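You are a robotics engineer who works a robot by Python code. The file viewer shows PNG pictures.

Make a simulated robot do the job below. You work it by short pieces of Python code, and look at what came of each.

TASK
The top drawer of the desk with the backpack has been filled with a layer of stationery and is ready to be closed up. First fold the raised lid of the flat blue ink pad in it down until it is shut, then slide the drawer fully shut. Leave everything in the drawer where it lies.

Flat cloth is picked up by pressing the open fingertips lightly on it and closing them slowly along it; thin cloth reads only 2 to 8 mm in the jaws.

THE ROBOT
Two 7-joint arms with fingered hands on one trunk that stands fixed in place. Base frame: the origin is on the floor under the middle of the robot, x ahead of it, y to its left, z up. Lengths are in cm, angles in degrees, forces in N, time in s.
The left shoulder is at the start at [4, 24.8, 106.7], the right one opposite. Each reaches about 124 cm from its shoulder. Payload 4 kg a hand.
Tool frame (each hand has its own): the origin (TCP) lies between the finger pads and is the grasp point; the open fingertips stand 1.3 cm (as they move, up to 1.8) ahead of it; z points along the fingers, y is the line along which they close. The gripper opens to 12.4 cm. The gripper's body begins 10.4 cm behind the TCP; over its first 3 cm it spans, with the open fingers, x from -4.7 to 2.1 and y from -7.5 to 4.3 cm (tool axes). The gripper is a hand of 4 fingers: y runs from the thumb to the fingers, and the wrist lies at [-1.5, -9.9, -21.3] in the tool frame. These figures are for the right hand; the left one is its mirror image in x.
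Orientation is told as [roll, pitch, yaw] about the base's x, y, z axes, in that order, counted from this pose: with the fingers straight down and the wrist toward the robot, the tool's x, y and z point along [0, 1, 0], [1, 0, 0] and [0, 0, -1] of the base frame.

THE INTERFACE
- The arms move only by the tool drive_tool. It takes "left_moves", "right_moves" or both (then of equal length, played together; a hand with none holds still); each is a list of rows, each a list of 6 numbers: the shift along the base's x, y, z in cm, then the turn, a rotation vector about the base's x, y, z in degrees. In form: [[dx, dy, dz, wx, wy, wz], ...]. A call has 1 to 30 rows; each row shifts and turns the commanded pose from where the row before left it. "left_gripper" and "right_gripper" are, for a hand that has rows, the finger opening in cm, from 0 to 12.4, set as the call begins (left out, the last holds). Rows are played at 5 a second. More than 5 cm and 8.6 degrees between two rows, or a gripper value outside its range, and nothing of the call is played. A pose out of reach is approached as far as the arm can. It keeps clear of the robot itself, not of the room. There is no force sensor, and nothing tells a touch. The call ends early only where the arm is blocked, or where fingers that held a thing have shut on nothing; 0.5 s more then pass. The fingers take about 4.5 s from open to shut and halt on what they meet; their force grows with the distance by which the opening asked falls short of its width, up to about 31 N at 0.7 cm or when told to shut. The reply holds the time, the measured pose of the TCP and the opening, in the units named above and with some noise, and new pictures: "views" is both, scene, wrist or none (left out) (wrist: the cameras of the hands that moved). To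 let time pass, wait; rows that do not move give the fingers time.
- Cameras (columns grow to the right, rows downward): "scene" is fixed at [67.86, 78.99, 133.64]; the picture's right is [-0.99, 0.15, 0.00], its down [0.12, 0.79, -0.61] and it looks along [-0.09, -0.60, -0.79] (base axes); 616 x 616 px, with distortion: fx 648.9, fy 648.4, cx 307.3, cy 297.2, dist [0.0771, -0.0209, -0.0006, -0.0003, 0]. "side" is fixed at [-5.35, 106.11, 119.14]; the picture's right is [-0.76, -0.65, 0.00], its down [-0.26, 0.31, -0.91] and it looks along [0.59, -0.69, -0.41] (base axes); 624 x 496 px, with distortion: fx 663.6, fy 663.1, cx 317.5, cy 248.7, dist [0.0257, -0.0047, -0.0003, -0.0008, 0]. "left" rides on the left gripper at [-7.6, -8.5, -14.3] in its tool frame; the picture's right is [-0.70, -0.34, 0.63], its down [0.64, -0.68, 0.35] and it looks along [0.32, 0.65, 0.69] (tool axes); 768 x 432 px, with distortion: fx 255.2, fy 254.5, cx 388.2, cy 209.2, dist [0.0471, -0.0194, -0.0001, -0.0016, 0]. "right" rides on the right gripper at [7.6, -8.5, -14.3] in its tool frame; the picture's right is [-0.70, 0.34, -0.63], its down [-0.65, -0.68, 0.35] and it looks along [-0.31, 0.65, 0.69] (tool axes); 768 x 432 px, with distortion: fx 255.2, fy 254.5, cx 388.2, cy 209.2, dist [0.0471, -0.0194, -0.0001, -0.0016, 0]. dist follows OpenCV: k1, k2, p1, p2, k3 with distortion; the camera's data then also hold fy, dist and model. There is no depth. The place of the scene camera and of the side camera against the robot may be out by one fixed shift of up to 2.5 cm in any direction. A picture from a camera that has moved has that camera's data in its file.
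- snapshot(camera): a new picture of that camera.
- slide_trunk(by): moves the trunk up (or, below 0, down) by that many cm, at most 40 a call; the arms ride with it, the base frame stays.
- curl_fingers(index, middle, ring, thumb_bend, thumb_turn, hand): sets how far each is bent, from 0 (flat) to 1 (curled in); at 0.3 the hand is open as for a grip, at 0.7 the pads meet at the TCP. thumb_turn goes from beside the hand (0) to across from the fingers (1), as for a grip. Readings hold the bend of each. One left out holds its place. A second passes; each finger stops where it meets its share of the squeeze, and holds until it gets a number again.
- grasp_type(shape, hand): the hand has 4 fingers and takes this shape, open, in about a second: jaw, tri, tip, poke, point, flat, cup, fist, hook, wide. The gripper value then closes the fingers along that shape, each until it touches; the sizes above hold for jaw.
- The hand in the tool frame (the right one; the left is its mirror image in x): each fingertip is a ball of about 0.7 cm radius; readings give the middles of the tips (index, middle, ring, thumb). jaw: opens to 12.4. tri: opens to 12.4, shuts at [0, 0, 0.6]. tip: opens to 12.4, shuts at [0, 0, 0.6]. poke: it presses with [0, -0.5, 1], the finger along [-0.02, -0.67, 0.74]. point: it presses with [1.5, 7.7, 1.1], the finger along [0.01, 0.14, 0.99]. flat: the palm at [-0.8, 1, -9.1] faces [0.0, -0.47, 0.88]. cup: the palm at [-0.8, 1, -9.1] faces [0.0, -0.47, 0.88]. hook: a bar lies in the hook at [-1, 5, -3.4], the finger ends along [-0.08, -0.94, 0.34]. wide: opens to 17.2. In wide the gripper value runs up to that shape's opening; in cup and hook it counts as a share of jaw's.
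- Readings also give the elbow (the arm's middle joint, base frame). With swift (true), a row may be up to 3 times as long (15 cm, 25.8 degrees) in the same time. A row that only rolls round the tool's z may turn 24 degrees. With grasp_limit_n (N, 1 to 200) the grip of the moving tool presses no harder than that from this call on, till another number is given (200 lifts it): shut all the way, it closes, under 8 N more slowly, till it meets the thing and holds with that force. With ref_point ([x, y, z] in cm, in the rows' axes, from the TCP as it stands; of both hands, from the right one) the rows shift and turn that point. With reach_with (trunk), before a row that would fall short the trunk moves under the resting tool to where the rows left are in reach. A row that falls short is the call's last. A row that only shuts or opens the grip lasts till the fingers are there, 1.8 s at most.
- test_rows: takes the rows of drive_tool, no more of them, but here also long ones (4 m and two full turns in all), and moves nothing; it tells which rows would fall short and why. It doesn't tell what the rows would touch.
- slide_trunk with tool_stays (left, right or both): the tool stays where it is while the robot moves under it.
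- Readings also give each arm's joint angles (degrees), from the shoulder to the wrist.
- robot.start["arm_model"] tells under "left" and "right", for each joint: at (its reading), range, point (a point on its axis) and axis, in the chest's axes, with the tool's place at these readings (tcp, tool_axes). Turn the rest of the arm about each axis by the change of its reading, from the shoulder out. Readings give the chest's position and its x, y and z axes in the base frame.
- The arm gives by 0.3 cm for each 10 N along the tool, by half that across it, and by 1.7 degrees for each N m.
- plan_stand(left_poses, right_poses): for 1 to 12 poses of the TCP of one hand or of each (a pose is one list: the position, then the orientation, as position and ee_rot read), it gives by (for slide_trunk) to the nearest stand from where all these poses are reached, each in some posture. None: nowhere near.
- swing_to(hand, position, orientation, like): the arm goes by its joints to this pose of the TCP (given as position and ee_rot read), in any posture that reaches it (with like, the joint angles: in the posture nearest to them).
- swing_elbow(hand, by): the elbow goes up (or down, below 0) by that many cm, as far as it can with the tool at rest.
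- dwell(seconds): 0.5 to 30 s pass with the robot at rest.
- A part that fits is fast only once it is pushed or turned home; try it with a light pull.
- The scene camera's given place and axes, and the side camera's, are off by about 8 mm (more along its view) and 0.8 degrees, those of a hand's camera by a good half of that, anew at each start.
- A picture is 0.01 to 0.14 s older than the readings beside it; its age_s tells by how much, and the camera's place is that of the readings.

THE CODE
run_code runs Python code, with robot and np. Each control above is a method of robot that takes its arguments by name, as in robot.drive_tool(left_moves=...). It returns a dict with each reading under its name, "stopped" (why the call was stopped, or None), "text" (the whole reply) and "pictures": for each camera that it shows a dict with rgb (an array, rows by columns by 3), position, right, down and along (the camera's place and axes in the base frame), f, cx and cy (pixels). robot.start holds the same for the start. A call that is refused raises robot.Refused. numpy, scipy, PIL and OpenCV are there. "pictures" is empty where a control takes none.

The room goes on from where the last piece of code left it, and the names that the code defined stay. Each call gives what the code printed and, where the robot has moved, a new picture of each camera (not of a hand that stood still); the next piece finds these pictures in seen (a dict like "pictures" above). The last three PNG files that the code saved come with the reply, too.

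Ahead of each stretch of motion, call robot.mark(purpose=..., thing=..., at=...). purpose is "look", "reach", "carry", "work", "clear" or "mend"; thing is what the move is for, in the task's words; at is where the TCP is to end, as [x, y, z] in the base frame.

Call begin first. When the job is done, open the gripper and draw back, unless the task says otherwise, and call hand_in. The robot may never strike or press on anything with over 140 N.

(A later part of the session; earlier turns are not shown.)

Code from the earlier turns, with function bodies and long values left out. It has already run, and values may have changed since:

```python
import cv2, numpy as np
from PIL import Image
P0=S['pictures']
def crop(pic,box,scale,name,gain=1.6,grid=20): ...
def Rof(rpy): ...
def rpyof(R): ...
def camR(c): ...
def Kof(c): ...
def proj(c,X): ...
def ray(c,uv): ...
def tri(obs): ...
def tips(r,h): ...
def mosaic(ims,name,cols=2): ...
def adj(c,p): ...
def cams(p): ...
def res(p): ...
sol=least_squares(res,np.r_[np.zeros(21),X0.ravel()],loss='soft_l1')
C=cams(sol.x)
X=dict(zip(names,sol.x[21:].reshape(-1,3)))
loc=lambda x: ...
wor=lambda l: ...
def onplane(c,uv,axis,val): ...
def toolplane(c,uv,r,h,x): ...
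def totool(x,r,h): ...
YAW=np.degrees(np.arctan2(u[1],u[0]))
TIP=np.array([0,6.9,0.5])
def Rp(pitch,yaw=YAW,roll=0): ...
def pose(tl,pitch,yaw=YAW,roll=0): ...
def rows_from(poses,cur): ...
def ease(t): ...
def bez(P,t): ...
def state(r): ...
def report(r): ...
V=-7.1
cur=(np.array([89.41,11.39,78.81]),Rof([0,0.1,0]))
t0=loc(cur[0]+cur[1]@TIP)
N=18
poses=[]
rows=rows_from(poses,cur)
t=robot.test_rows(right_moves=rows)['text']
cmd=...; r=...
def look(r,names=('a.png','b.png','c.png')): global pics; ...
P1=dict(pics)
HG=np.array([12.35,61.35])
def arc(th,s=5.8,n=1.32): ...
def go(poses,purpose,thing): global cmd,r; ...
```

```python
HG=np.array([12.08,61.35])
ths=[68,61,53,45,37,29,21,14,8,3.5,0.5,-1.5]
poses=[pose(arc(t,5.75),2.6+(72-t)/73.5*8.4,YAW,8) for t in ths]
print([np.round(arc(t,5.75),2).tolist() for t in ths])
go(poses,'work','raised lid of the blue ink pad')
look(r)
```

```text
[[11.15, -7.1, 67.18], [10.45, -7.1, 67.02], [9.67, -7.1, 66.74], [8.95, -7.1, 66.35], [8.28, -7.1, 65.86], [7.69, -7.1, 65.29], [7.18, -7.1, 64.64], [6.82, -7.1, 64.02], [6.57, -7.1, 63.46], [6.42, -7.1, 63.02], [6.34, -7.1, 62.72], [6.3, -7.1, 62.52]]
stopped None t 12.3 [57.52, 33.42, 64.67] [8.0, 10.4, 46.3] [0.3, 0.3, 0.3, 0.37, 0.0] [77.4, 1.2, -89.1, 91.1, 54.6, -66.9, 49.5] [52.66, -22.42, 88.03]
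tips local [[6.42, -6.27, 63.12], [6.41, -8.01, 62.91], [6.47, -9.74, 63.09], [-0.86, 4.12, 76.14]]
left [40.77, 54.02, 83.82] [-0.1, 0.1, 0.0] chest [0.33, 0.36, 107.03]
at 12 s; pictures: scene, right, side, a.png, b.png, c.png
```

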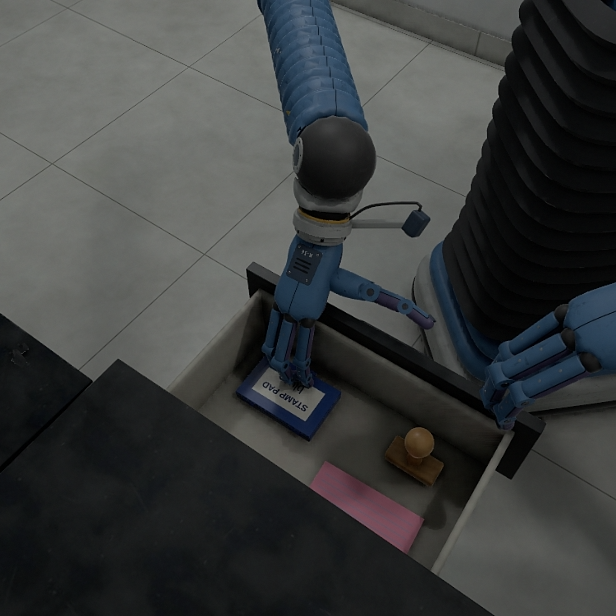

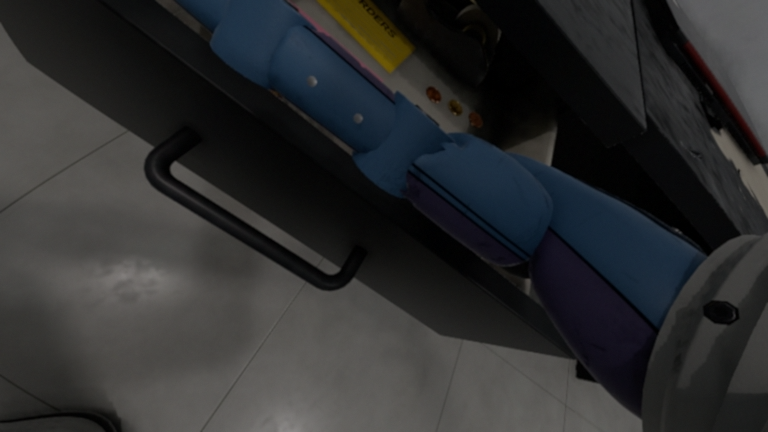

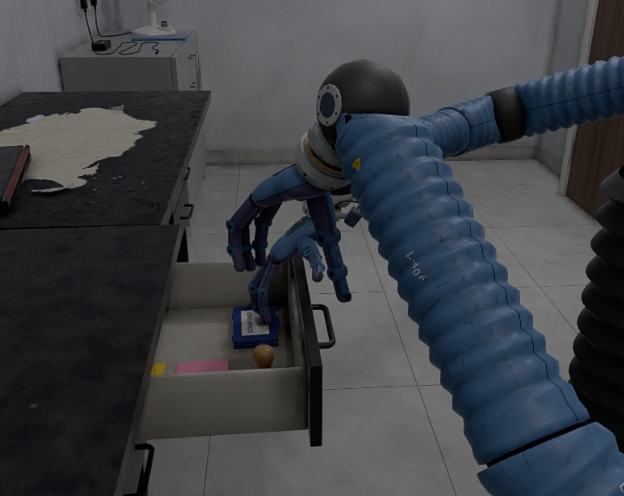

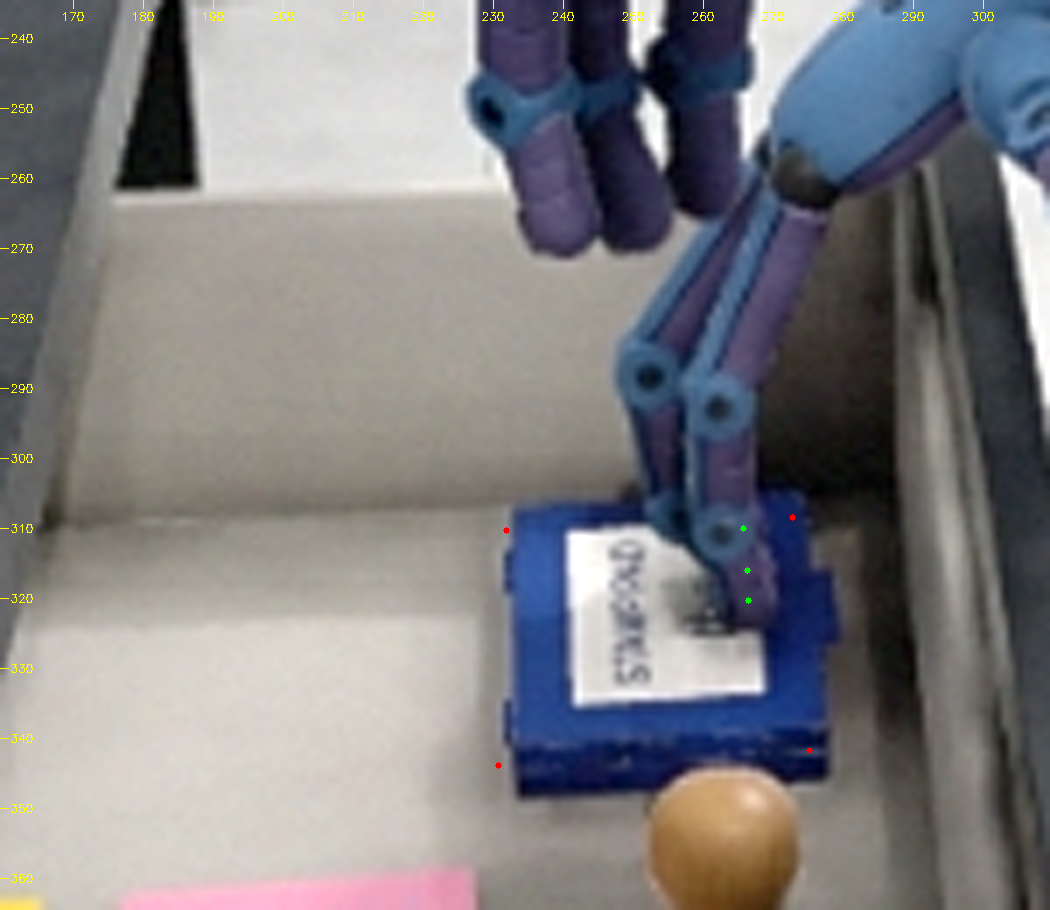

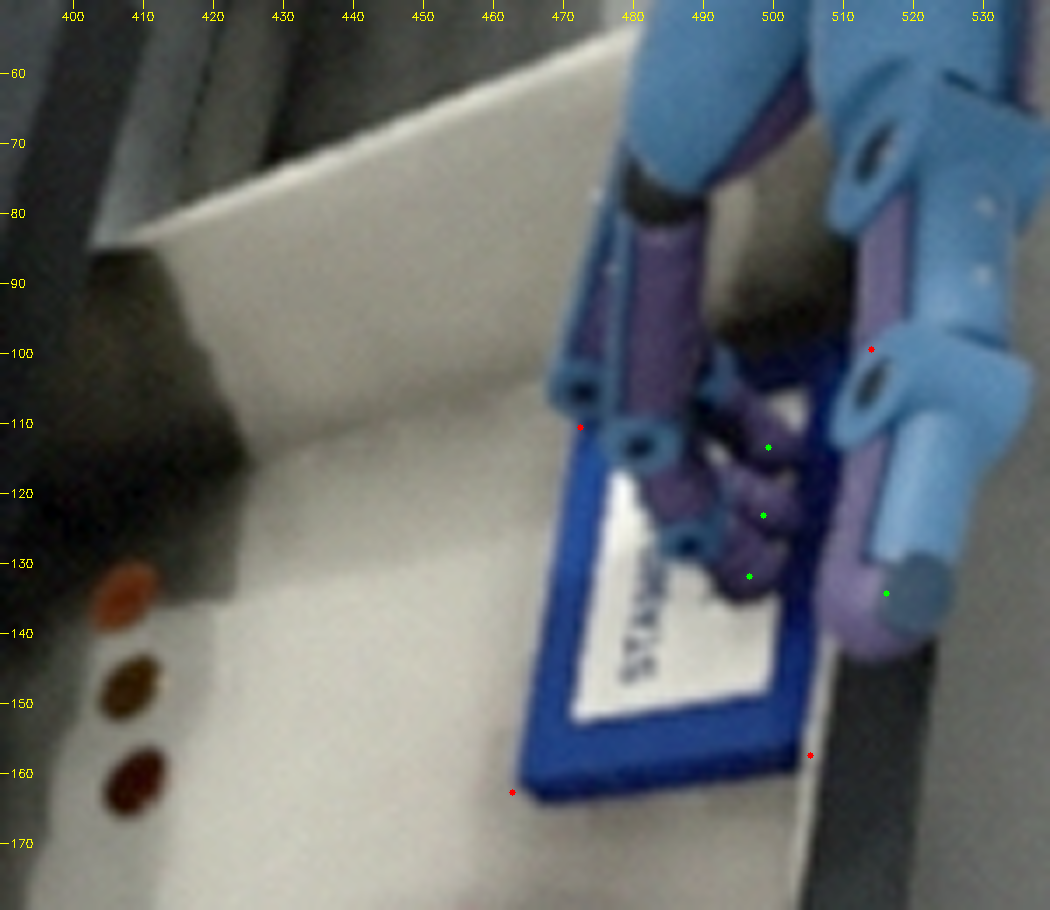

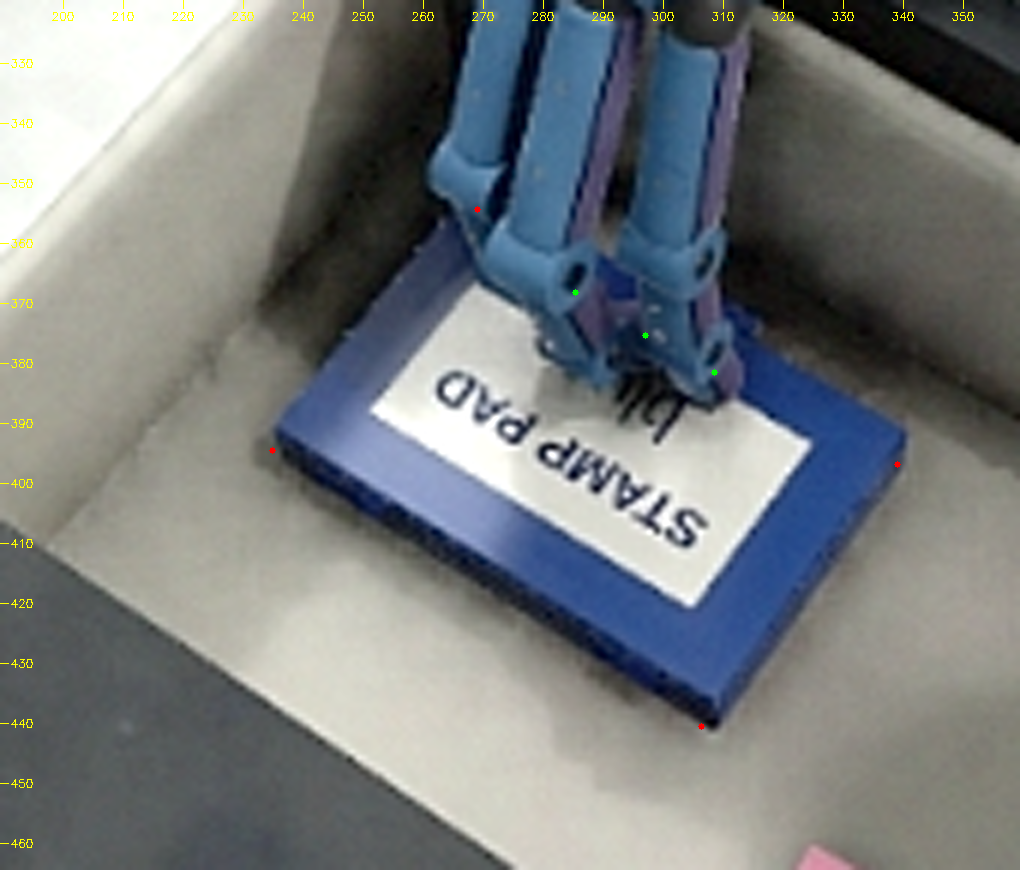

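```python
P2=dict(pics);r2=r
for n,a,b in [('front near',(340.7,391.5),(277.7,338)),('hinge near',(308.3,436),(233,340)),('hinge far',(235.3,390.3),(233,307))]:
    print(n,loc(tri([(C['scene'],a),(C['side'],b)])).round(2))
crop(P2['side'],(100,400,200,496),9,'a.png',gain=3,grid=10)
crop(P0['left'],(280,230,460,432),5,'b.png',gain=4,grid=10)
crop(P2['right'],(360,0,720,240),3.5,'c.png',gain=4.5,grid=20)
```

```text
front near [ 4.76 -2.59 61.92]
hinge near [11.87 -2.52 61.98]
hinge far [ 12.04 -13.43  61.91]
at 12 s; pictures: a.png, b.png, c.png
```

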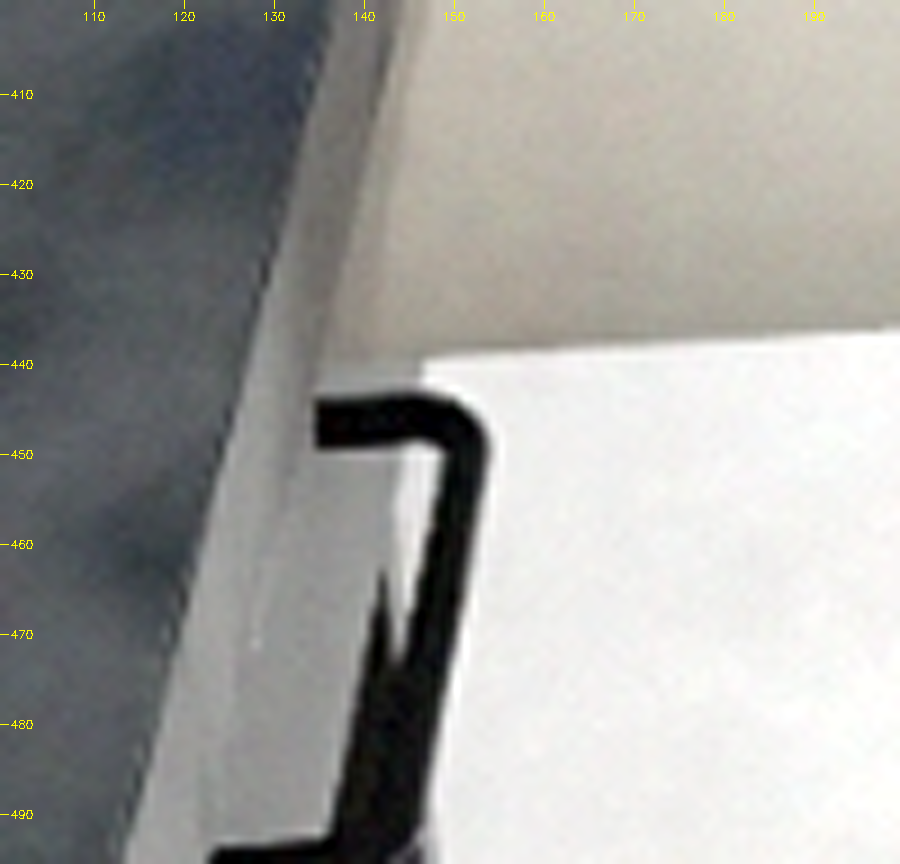

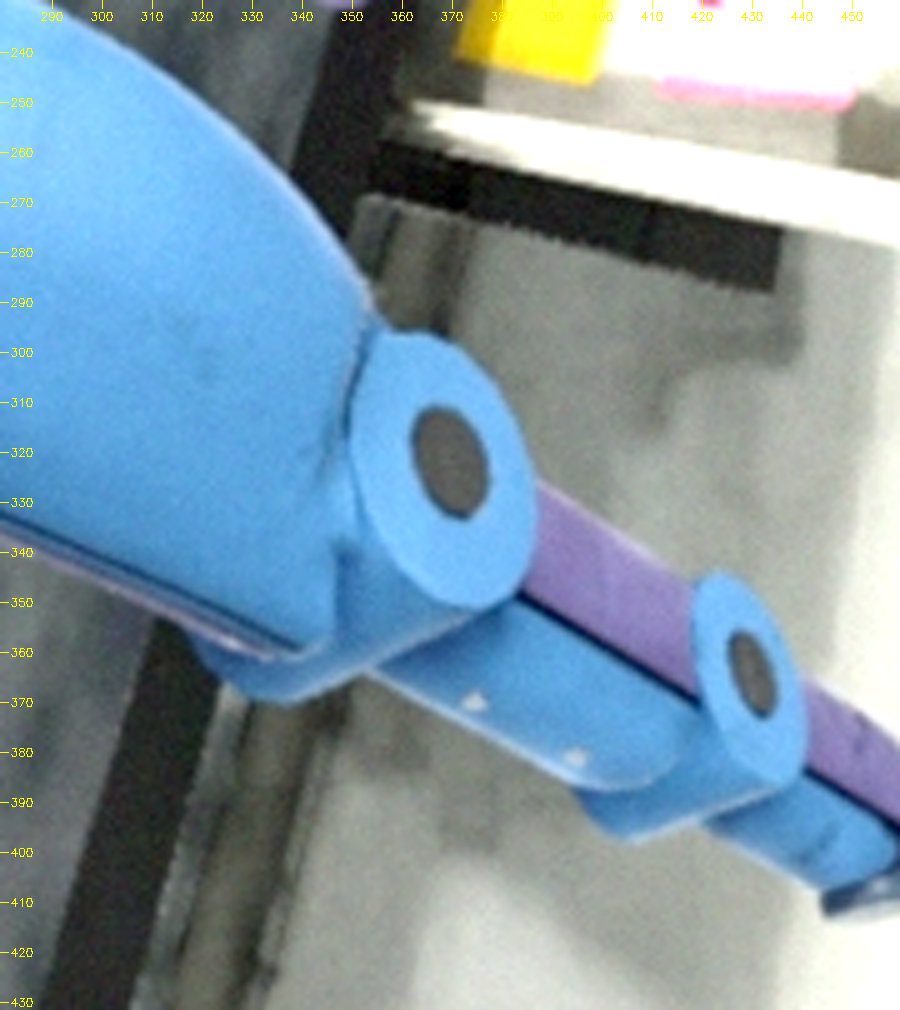

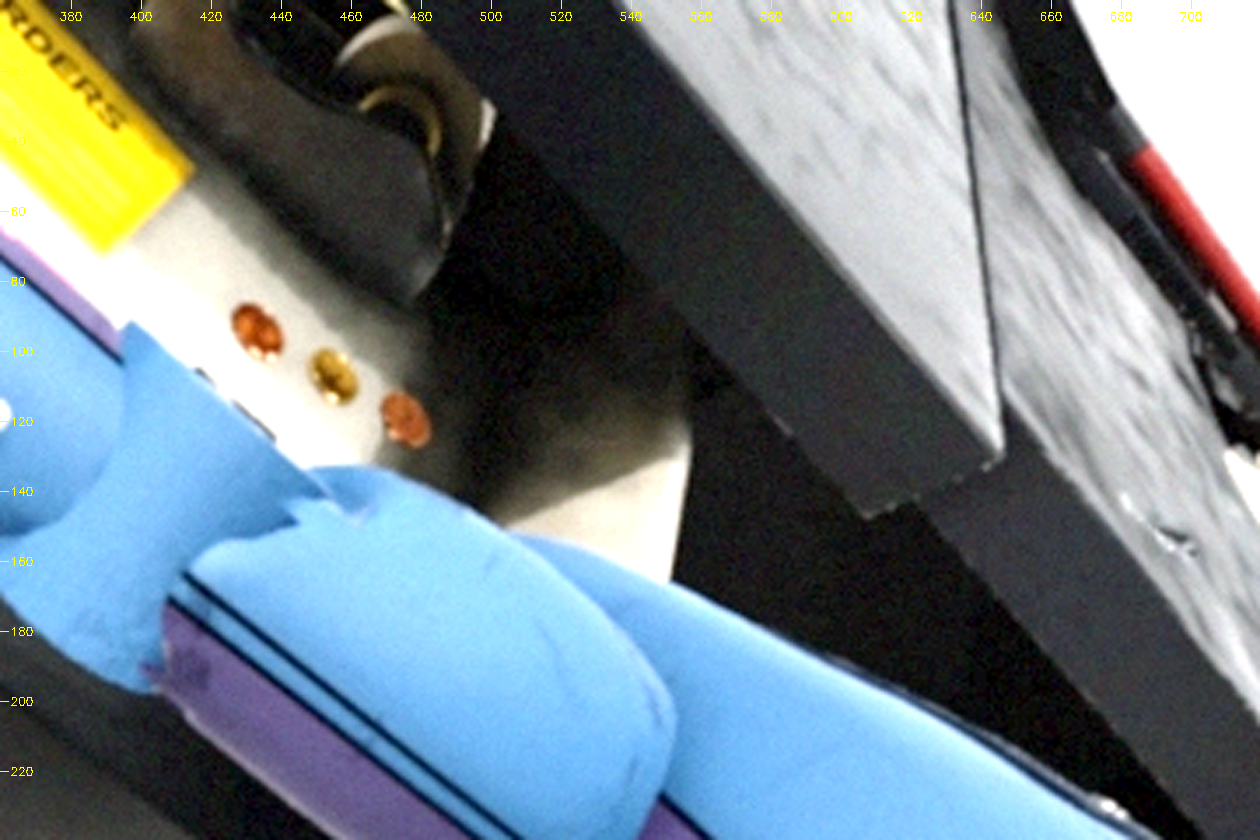

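```python
print('top handle root far (side)',onplane(C['side'],(311,306.5),1,-6).round(2),'bar',onplane(C['side'],(328.5,323),1,0).round(2))
print('lower handle root far',onplane(C['side'],(134.7,446.5),1,-6).round(2),'near',onplane(C['side'],(122.7,496.5),1,6).round(2),'bar',onplane(C['side'],(147.6,472),1,0).round(2))
for p in [(351,268),(400,279),(434,287)]: print('pedestal edge',onplane(C['left'],p,1,19.1).round(2))
print('ped far edge',onplane(C['side'],(146,441),1,-19.1).round(2),onplane(C['side'],(143.3,458),1,-19.1).round(2))
print('lid plane under desk',onplane(P2['right'],(607,148),1,-20.5).round(2),onplane(P2['right'],(646,129),1,-20.5).round(2))
```

```text
top handle root far (side) [-0.87 -6.   65.47] bar [-3.06  0.   65.79]
lower handle root far [29.97 -6.   39.2 ] near [29.96  6.   39.58] bar [27.01  0.   38.74]
pedestal edge [79.28 19.1  20.47]
pedestal edge [28.13 19.1  50.87]
pedestal edge [16.19 19.1  56.28]
ped far edge [ 30.78 -19.1   29.37] [ 31.71 -19.1   25.16]
lid plane under desk [ 21.3  -20.5   71.28] [ 21.65 -20.5   74.28]
at 12 s; pictures: none, as the robot has not moved
```

```python
print('left cam floor corner',onplane(C['left'],(434,287.5),2,0).round(2))
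for p in [(44,243),(77,222),(70,223)]: print('right cam floor corners',onplane(P0['right'],p,2,0).round(2))
print(onplane(P2['right'],(577,379),2,0).round(2))
print('cams',loc(P0['right']['position']),loc(P2['right']['position']),loc(C['left']['position']),loc(C['side']['position']))
crop(P0['right'],(0,0,200,270),4,'a.png',gain=4,grid=20)
crop(P2['right'],(0,0,768,432),1.8,'b.png',gain=9,grid=40)
crop(P1['right'],(0,0,768,432),1.8,'c.png',gain=6,grid=40)
```

```text
left cam floor corner [49.   18.49  0.  ]
right cam floor corners [ 32.62 -17.88   0.  ]
right cam floor corners [ 37.23 -22.93   0.  ]
right cam floor corners [ 37.07 -21.82   0.  ]
[  32.44 -136.67    0.  ]
cams [  5.77116445 -33.93110959  92.9       ] [-5.86429579 -1.49398788 81.09      ] [-8.10455423 19.6933339  97.92179046] [  7.50862616  88.39133143 118.49299075]
at 12 s; pictures: a.png, b.png, c.png
```

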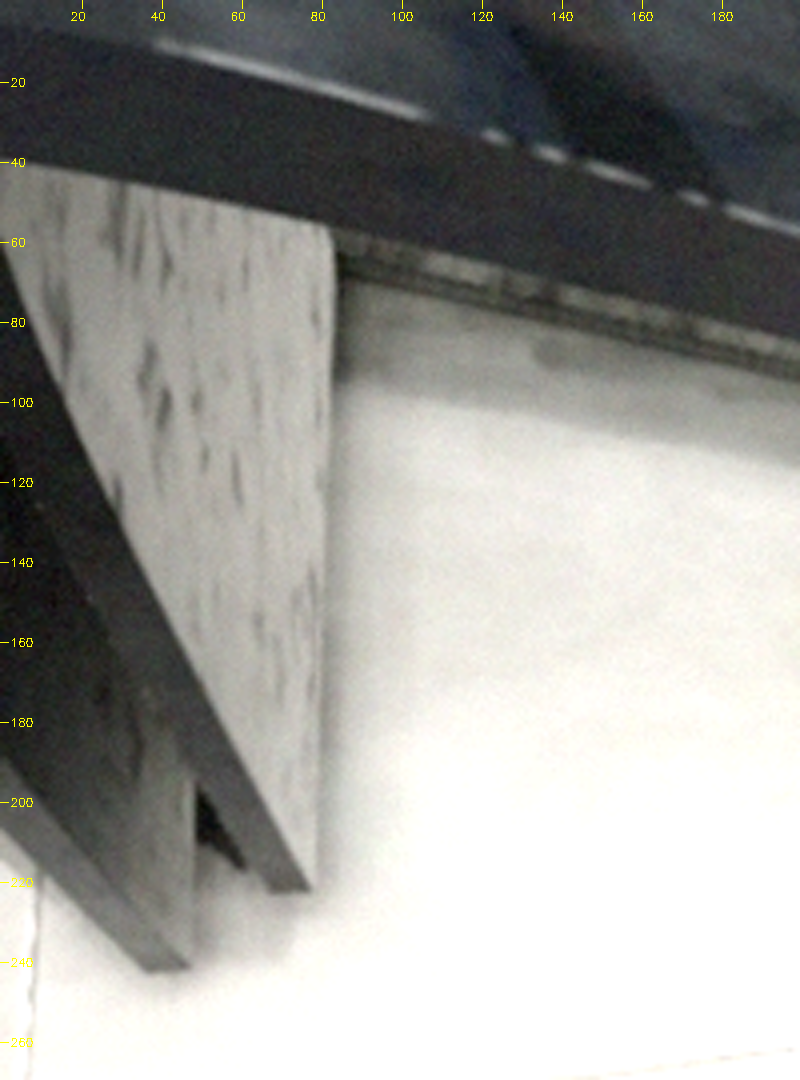

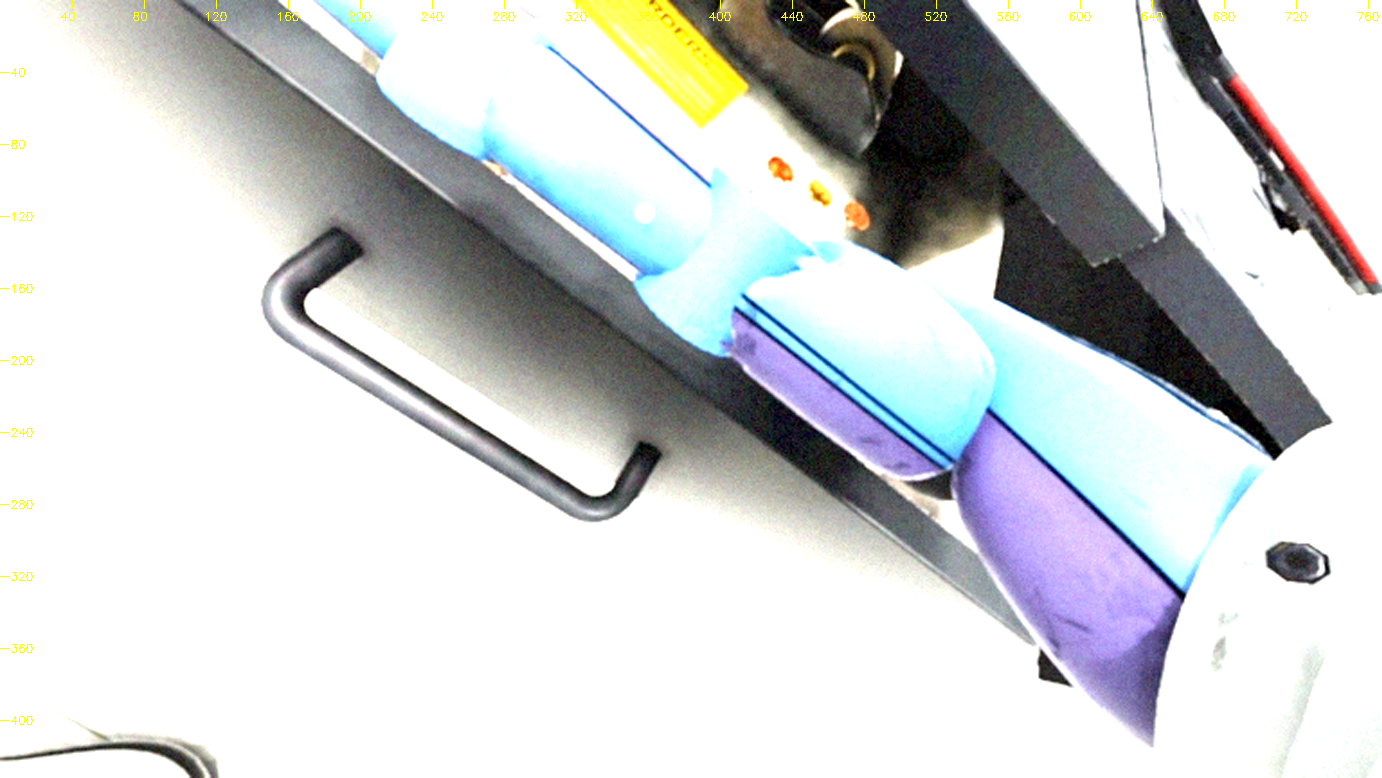

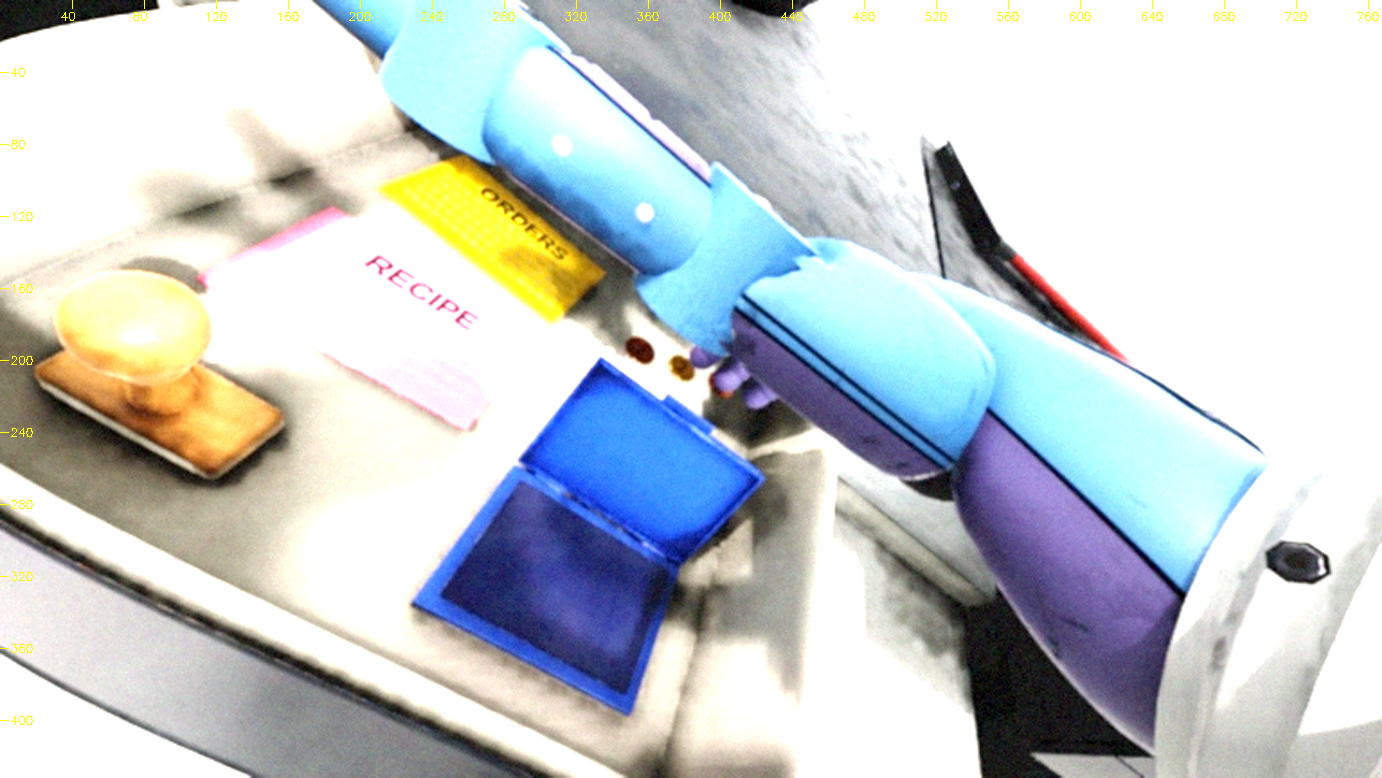

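```python
def seg(a,b,ra,rb,n=5): return [(np.array(a)*(1-t)+np.array(b)*t,ra*(1-t)+rb*t) for t in np.linspace(0,1,n)]
HM=[]
for tip,dip,pip,mcp in [([.81,6.89,.43],[.9,7.3,-1.9],[1,7.0,-5.2],[1.3,3.3,-9.5]),([-.9,6.94,.51],[-.9,8.2,-1.6],[-.9,8.1,-5.3],[-.9,4.1,-9.6]),([-2.63,6.94,0],[-2.7,7.65,-2.1],[-2.8,7.2,-5.5],[-3.1,3.35,-9.5])]:
    HM+=seg(tip,dip,.75,.8)+seg(dip,pip,.8,.95)+seg(pip,mcp,.95,1.2)+seg(mcp,[mcp[0],-4.5,-13.5],1.5,2.3)
HM+=seg([1.5,-3,-11.5],[12.7,-2.6,-9.5],1.8,1.0,8)
HM+=[(np.array([-1.5,-5.5,-16.8]),4.6),(np.array([-1.5,-9.9,-21.3]),5.3),(np.array([8,-9.3,-15.2]),2.8)]
HP=np.array([h[0] for h in HM]);HR=np.array([h[1] for h in HM])
def clear(ps,d=0):
    boxes={'front':([d,-19.1,58.5],[d+1.5,19.1,71.1]),'inner':([d,-17,60],[d+2.8,17,69.5]),'handle':([d-3.55,-6.5,65.15],[d-2.5,6.5,66.25]),'stamp':([d+5.4,7.2,60],[d+9,10.9,68.4]),'desk':([20.85,-150,71.8],[90,100,74.9]),'lefthand':([-3,13,82.5],[12,26,100])}
    L=loc(ps[0]+HP@ps[1].T)
    return {k:round(float((np.linalg.norm(L-np.clip(L,a,b),axis=1)-HR).min()),1) for k,(a,b) in boxes.items()}
from scipy.interpolate import CubicSpline,PchipInterpolator
t0=loc(cmd[0]+cmd[1]@TIP)
K=np.array([[*t0,11],[6.9,V+.1,67,8],[6.3,-6.3,72,-2],[3.0,-4.4,75,-18],[-1.5,-2.2,74.6,-38],[-4.6,-0.3,71.8,-58],[-5.0,0.7,68.9,-73],[-3.4,0.9,67.5,-78]])
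s=np.r_[0,np.cumsum(np.linalg.norm(np.diff(K*[1,1,1,0.2],axis=0),axis=1))];s/=s[-1]
cs=CubicSpline(s,K,bc_type='natural')
def trap(N,na,nd):
    w=np.minimum(1,np.minimum((np.arange(N)+.7)/na,(N-np.arange(N)-.3)/nd));return np.cumsum(w)/w.sum()
Q=cs(trap(19,3,3))
out=[pose(q[:3],q[3],YAW,8) for q in Q]
rows=rows_from(out,cmd)
for q,p,w in zip(Q,out,rows): print(q.round(1),clear(p),round(np.linalg.norm(w[:3]),1),round(np.linalg.norm(w[3:]),1))
for d in [0,20,26,30]: print(d,clear(pose([d-.9,.9,67.3],-78,YAW,8),d))
print(robot.test_rows(right_moves=rows_from(out+[pose([a,.9,67.3],-78,YAW,8) for a in (0,10,20,30.5)],cmd))['text'])
```

```text
[ 6.4 -7.1 63.  10.8] {'front': 1.8, 'inner': 2.4, 'handle': 8.4, 'stamp': 9.5, 'desk': 11.8, 'lefthand': 9.9} 0.5 0.2
[ 6.6 -7.1 64.2 10.2] {'front': 2.9, 'inner': 3.0, 'handle': 8.4, 'stamp': 10.3, 'desk': 11.4, 'lefthand': 9.3} 1.1 0.6
[ 6.8 -7.  66.1  8.9] {'front': 4.4, 'inner': 3.3, 'handle': 8.6, 'stamp': 11.7, 'desk': 11.0, 'lefthand': 8.5} 1.7 1.3
[ 6.9 -6.9 68.2  6.4] {'front': 4.7, 'inner': 3.4, 'handle': 8.9, 'stamp': 12.6, 'desk': 11.1, 'lefthand': 7.9} 1.8 2.5
[ 6.8 -6.7 70.2  2.7] {'front': 4.6, 'inner': 3.3, 'handle': 9.4, 'stamp': 12.5, 'desk': 11.7, 'lefthand': 7.5} 1.6 3.7
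[ 6.3 -6.3 72.  -2. ] {'front': 4.2, 'inner': 3.5, 'handle': 9.8, 'stamp': 12.5, 'desk': 12.5, 'lefthand': 7.1} 1.4 4.7
[ 5.3 -5.7 73.5 -7.5] {'front': 3.7, 'inner': 3.9, 'handle': 9.9, 'stamp': 12.4, 'desk': 13.7, 'lefthand': 6.9} 1.4 5.4
[  4.1  -5.   74.5 -13.5] {'front': 3.5, 'inner': 4.3, 'handle': 9.8, 'stamp': 12.3, 'desk': 15.3, 'lefthand': 7.4} 1.5 6.0
[  2.6  -4.2  75.1 -19.8] {'front': 3.3, 'inner': 4.8, 'handle': 9.4, 'stamp': 12.2, 'desk': 17.1, 'lefthand': 8.5} 1.5 6.4
[  1.   -3.4  75.2 -26.4] {'front': 3.3, 'inner': 4.9, 'handle': 8.9, 'stamp': 12.1, 'desk': 18.9, 'lefthand': 10.1} 1.6 6.6
[ -0.5  -2.7  75.  -33.1] {'front': 3.1, 'inner': 4.7, 'handle': 8.2, 'stamp': 12.1, 'desk': 20.5, 'lefthand': 12.0} 1.7 6.7
[ -1.9  -2.   74.4 -39.8] {'front': 2.9, 'inner': 4.4, 'handle': 7.4, 'stamp': 12.0, 'desk': 21.8, 'lefthand': 14.1} 1.7 6.7
[ -3.1  -1.3  73.6 -46.5] {'front': 3.1, 'inner': 4.2, 'handle': 6.5, 'stamp': 12.0, 'desk': 23.0, 'lefthand': 14.5} 1.7 6.7
[ -4.1  -0.7  72.5 -53.6] {'front': 3.4, 'inner': 4.2, 'handle': 5.5, 'stamp': 11.9, 'desk': 24.1, 'lefthand': 14.9} 1.8 7.1
[ -4.9  -0.   71.2 -61.4] {'front': 4.0, 'inner': 4.3, 'handle': 4.3, 'stamp': 11.9, 'desk': 24.9, 'lefthand': 15.5} 2.0 7.8
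[ -5.3   0.5  69.7 -69.1] {'front': 4.4, 'inner': 4.4, 'handle': 3.1, 'stamp': 11.7, 'desk': 25.3, 'lefthand': 16.4} 2.0 7.8
[ -4.7   0.8  68.5 -74.6] {'front': 3.8, 'inner': 3.8, 'handle': 1.7, 'stamp': 10.9, 'desk': 24.8, 'lefthand': 17.1} 2.0 5.4
[ -3.8   0.9  67.8 -77.1] {'front': 2.9, 'inner': 2.9, 'handle': 0.8, 'stamp': 10.1, 'desk': 24.1, 'lefthand': 17.5} 1.4 2.5
[ -3.4   0.9  67.5 -78. ] {'front': 2.5, 'inner': 2.5, 'handle': 0.5, 'stamp': 9.8, 'desk': 23.7, 'lefthand': 17.6} 0.6 0.9
0 {'front': 0.0, 'inner': 0.0, 'handle': 0.8, 'stamp': 7.8, 'desk': 21.3, 'lefthand': 17.5}
20 {'front': 0.0, 'inner': 0.0, 'handle': 0.8, 'stamp': 7.8, 'desk': 3.6, 'lefthand': 17.4}
26 {'front': 0.0, 'inner': 0.0, 'handle': 0.8, 'stamp': 7.8, 'desk': 1.4, 'lefthand': 18.8}
30 {'front': 0.0, 'inner': 0.0, 'handle': 0.8, 'stamp': 7.8, 'desk': 1.2, 'lefthand': 20.1}
right hand would fall short: row 23 (row 23: the arm would meet the robot's body; short by 4.5 cm and 0.0 degrees; the last pose is in reach with the trunk moved by -10.0 cm; with reach_with the robot looks for a place from which the rows are in reach)
right fingertips at the last pose, as now bent (base frame): [[72.3, 61.7, 67.3], [73.6, 60.6, 67.3], [74.8, 59.3, 67.5], [55.6, 59.3, 60.4]]
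at 12 s; pictures: scene, side
```

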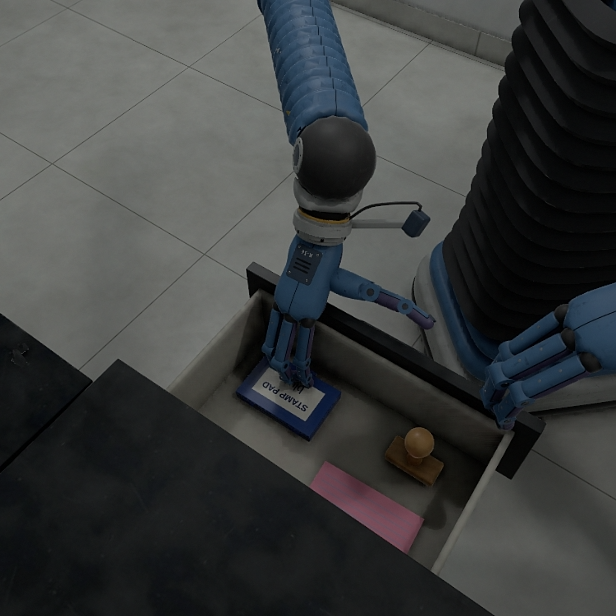

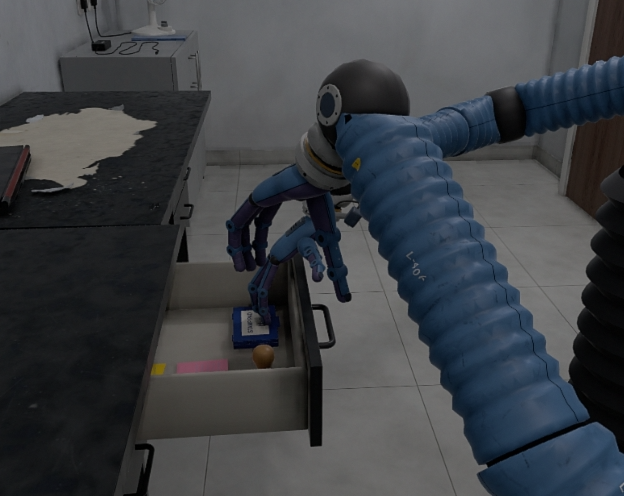

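```python
for vv,zz,pp,yy in [(-1.5,67.3,-78,YAW),(-1.5,66.9,-72,YAW),(0.9,66.9,-72,YAW),(-1.5,66.9,-72,YAW+8),(-9.5,64.5,-55,YAW),(-9.5,64,-50,YAW),(0.9,61,-60,YAW)]:
    ps=[pose([6.5,-7,72],0,YAW,8),pose([0,(vv-7)/2,75],pp/2,YAW,8),pose([-5,vv,69],pp,yy,8)]+[pose([a,vv,zz],pp,yy,8) for a in (-1,10,20,26,28,29.2,30.5,32)]
    print(vv,zz,pp,round(yy),clear(pose([29.1,vv,zz],pp,yy,8),30),robot.test_rows(right_moves=rows_from(ps,cmd))['text'].split('\n')[0][:200])
```

```text
-1.5 67.3 -78 46 {'front': 0.0, 'inner': 0.0, 'handle': 0.8, 'stamp': 9.5, 'desk': 1.2, 'lefthand': 21.6} right hand would fall short: row 8, 9, 10, 11 (row 8: the arm would meet the robot's body; short by 1.1 cm and 0.0 degrees; the last pose is in reach with the trunk moved by -15.0 cm; with reach_with 
-1.5 66.9 -72 46 {'front': 0.0, 'inner': 0.0, 'handle': 0.5, 'stamp': 9.5, 'desk': 1.1, 'lefthand': 20.5} right hand would fall short: row 10, 11 (row 10: the arm would meet the robot's body; short by 1.5 cm and 0.0 degrees; the last pose is in reach with the trunk moved by -10.0 cm; with reach_with the r
0.9 66.9 -72 46 {'front': 0.0, 'inner': 0.0, 'handle': 0.5, 'stamp': 7.8, 'desk': 1.1, 'lefthand': 19.5} right hand would fall short: row 9, 10, 11 (row 9: the arm would meet the robot's body; short by 1.3 cm and 0.0 degrees; the last pose is in reach with the trunk moved by -10.0 cm; with reach_with the
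-1.5 66.9 -72 54 {'front': -0.1, 'inner': -0.1, 'handle': 0.5, 'stamp': 9.6, 'desk': 1.1, 'lefthand': 20.8} right hand would fall short: row 9, 10, 11 (row 9: the arm would meet the robot's body; short by 0.6 cm and 0.0 degrees; the last pose is in reach with the trunk moved by -10.0 cm; with reach_with the
-9.5 64.5 -55 46 {'front': 0.0, 'inner': 0.0, 'handle': 1.6, 'stamp': 16.4, 'desk': 2.1, 'lefthand': 21.3} every row is in reach
-9.5 64 -50 46 {'front': 0.0, 'inner': 0.0, 'handle': 1.6, 'stamp': 16.4, 'desk': 2.3, 'lefthand': 20.6} every row is in reach
0.9 61 -60 46 {'front': 0.0, 'inner': 0.0, 'handle': 0.2, 'stamp': 7.7, 'desk': 6.0, 'lefthand': 22.5} right hand would fall short: row 10, 11 (row 10: the arm would meet the robot's body; short by 1.2 cm and 0.0 degrees; the last pose is in reach with the trunk moved by -20.0 cm; with reach_with the r
at 12 s; pictures: scene, side
```

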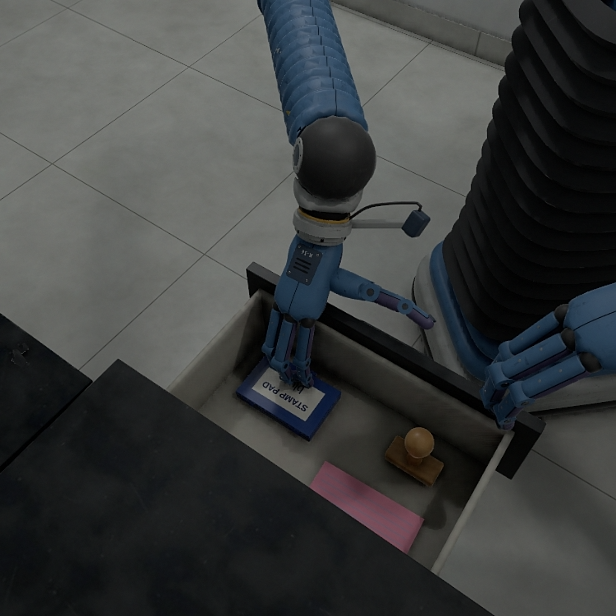

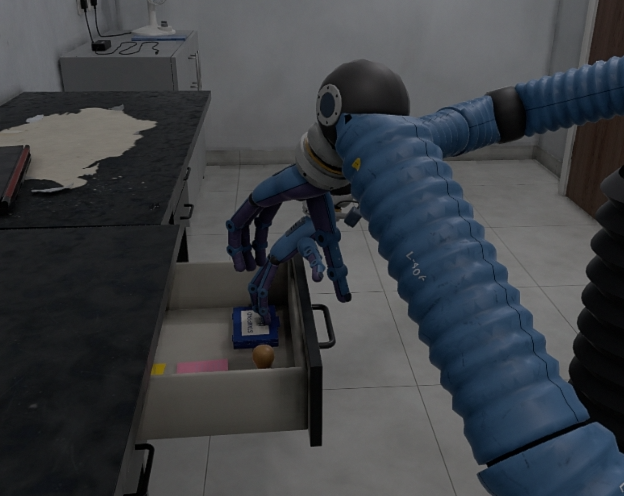

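```python
PV,PZ,PP=-9.5,64.0,-55
K=np.array([[*t0,11],[6.9,V-.05,67,8.5],[6.2,-7.4,71.8,1],[3.0,-7.9,74.6,-11],[-1.3,-8.6,73.9,-25],[-3.8,-9.2,70.4,-39],[-3.9,-9.5,66.3,-51],[-2.2,PV,PZ+.2,PP]])
s=np.r_[0,np.cumsum(np.linalg.norm(np.diff(K*[1,1,1,0.2],axis=0),axis=1))];s/=s[-1]
cs=CubicSpline(s,K,bc_type='natural')
Q=cs(trap(15,2.5,3))
out=[pose(q[:3],q[3],YAW,8) for q in Q]
rows=np.array(rows_from(out,cmd))
cl=[min(clear(p).values()) for p in out];print(cl,np.linalg.norm(rows[:,:3],axis=1).max(),np.linalg.norm(rows[:,3:],axis=1).max())
assert min(cl)>1.0
go(out,'reach','front of the top drawer')
look(r)
```

```text
[2.0, 3.2, 3.4, 3.3, 3.4, 3.2, 2.9, 2.6, 2.1, 2.3, 3.1, 2.0, 1.5, 1.5, 1.3] 2.9026704559419683 7.0979178347431855
stopped None t 15.6 [54.69, 27.1, 58.99] [8.1, -54.9, 46.5] [0.3, 0.3, 0.3, 0.37, 0.0] [34.2, 18.7, -72.3, 105.8, -52.3, -21.0, 85.8] [27.09, -37.98, 61.84]
tips local [[-2.6, -8.59, 64.45], [-2.31, -10.26, 64.3], [-2.54, -12.06, 64.47], [-17.53, 1.73, 63.28]]
left [40.81, 54.03, 83.8] [-0.1, 0.1, 0.0] chest [0.31, 0.27, 107.07]
at 16 s; pictures: scene, right, side, a.png, b.png, c.png
```

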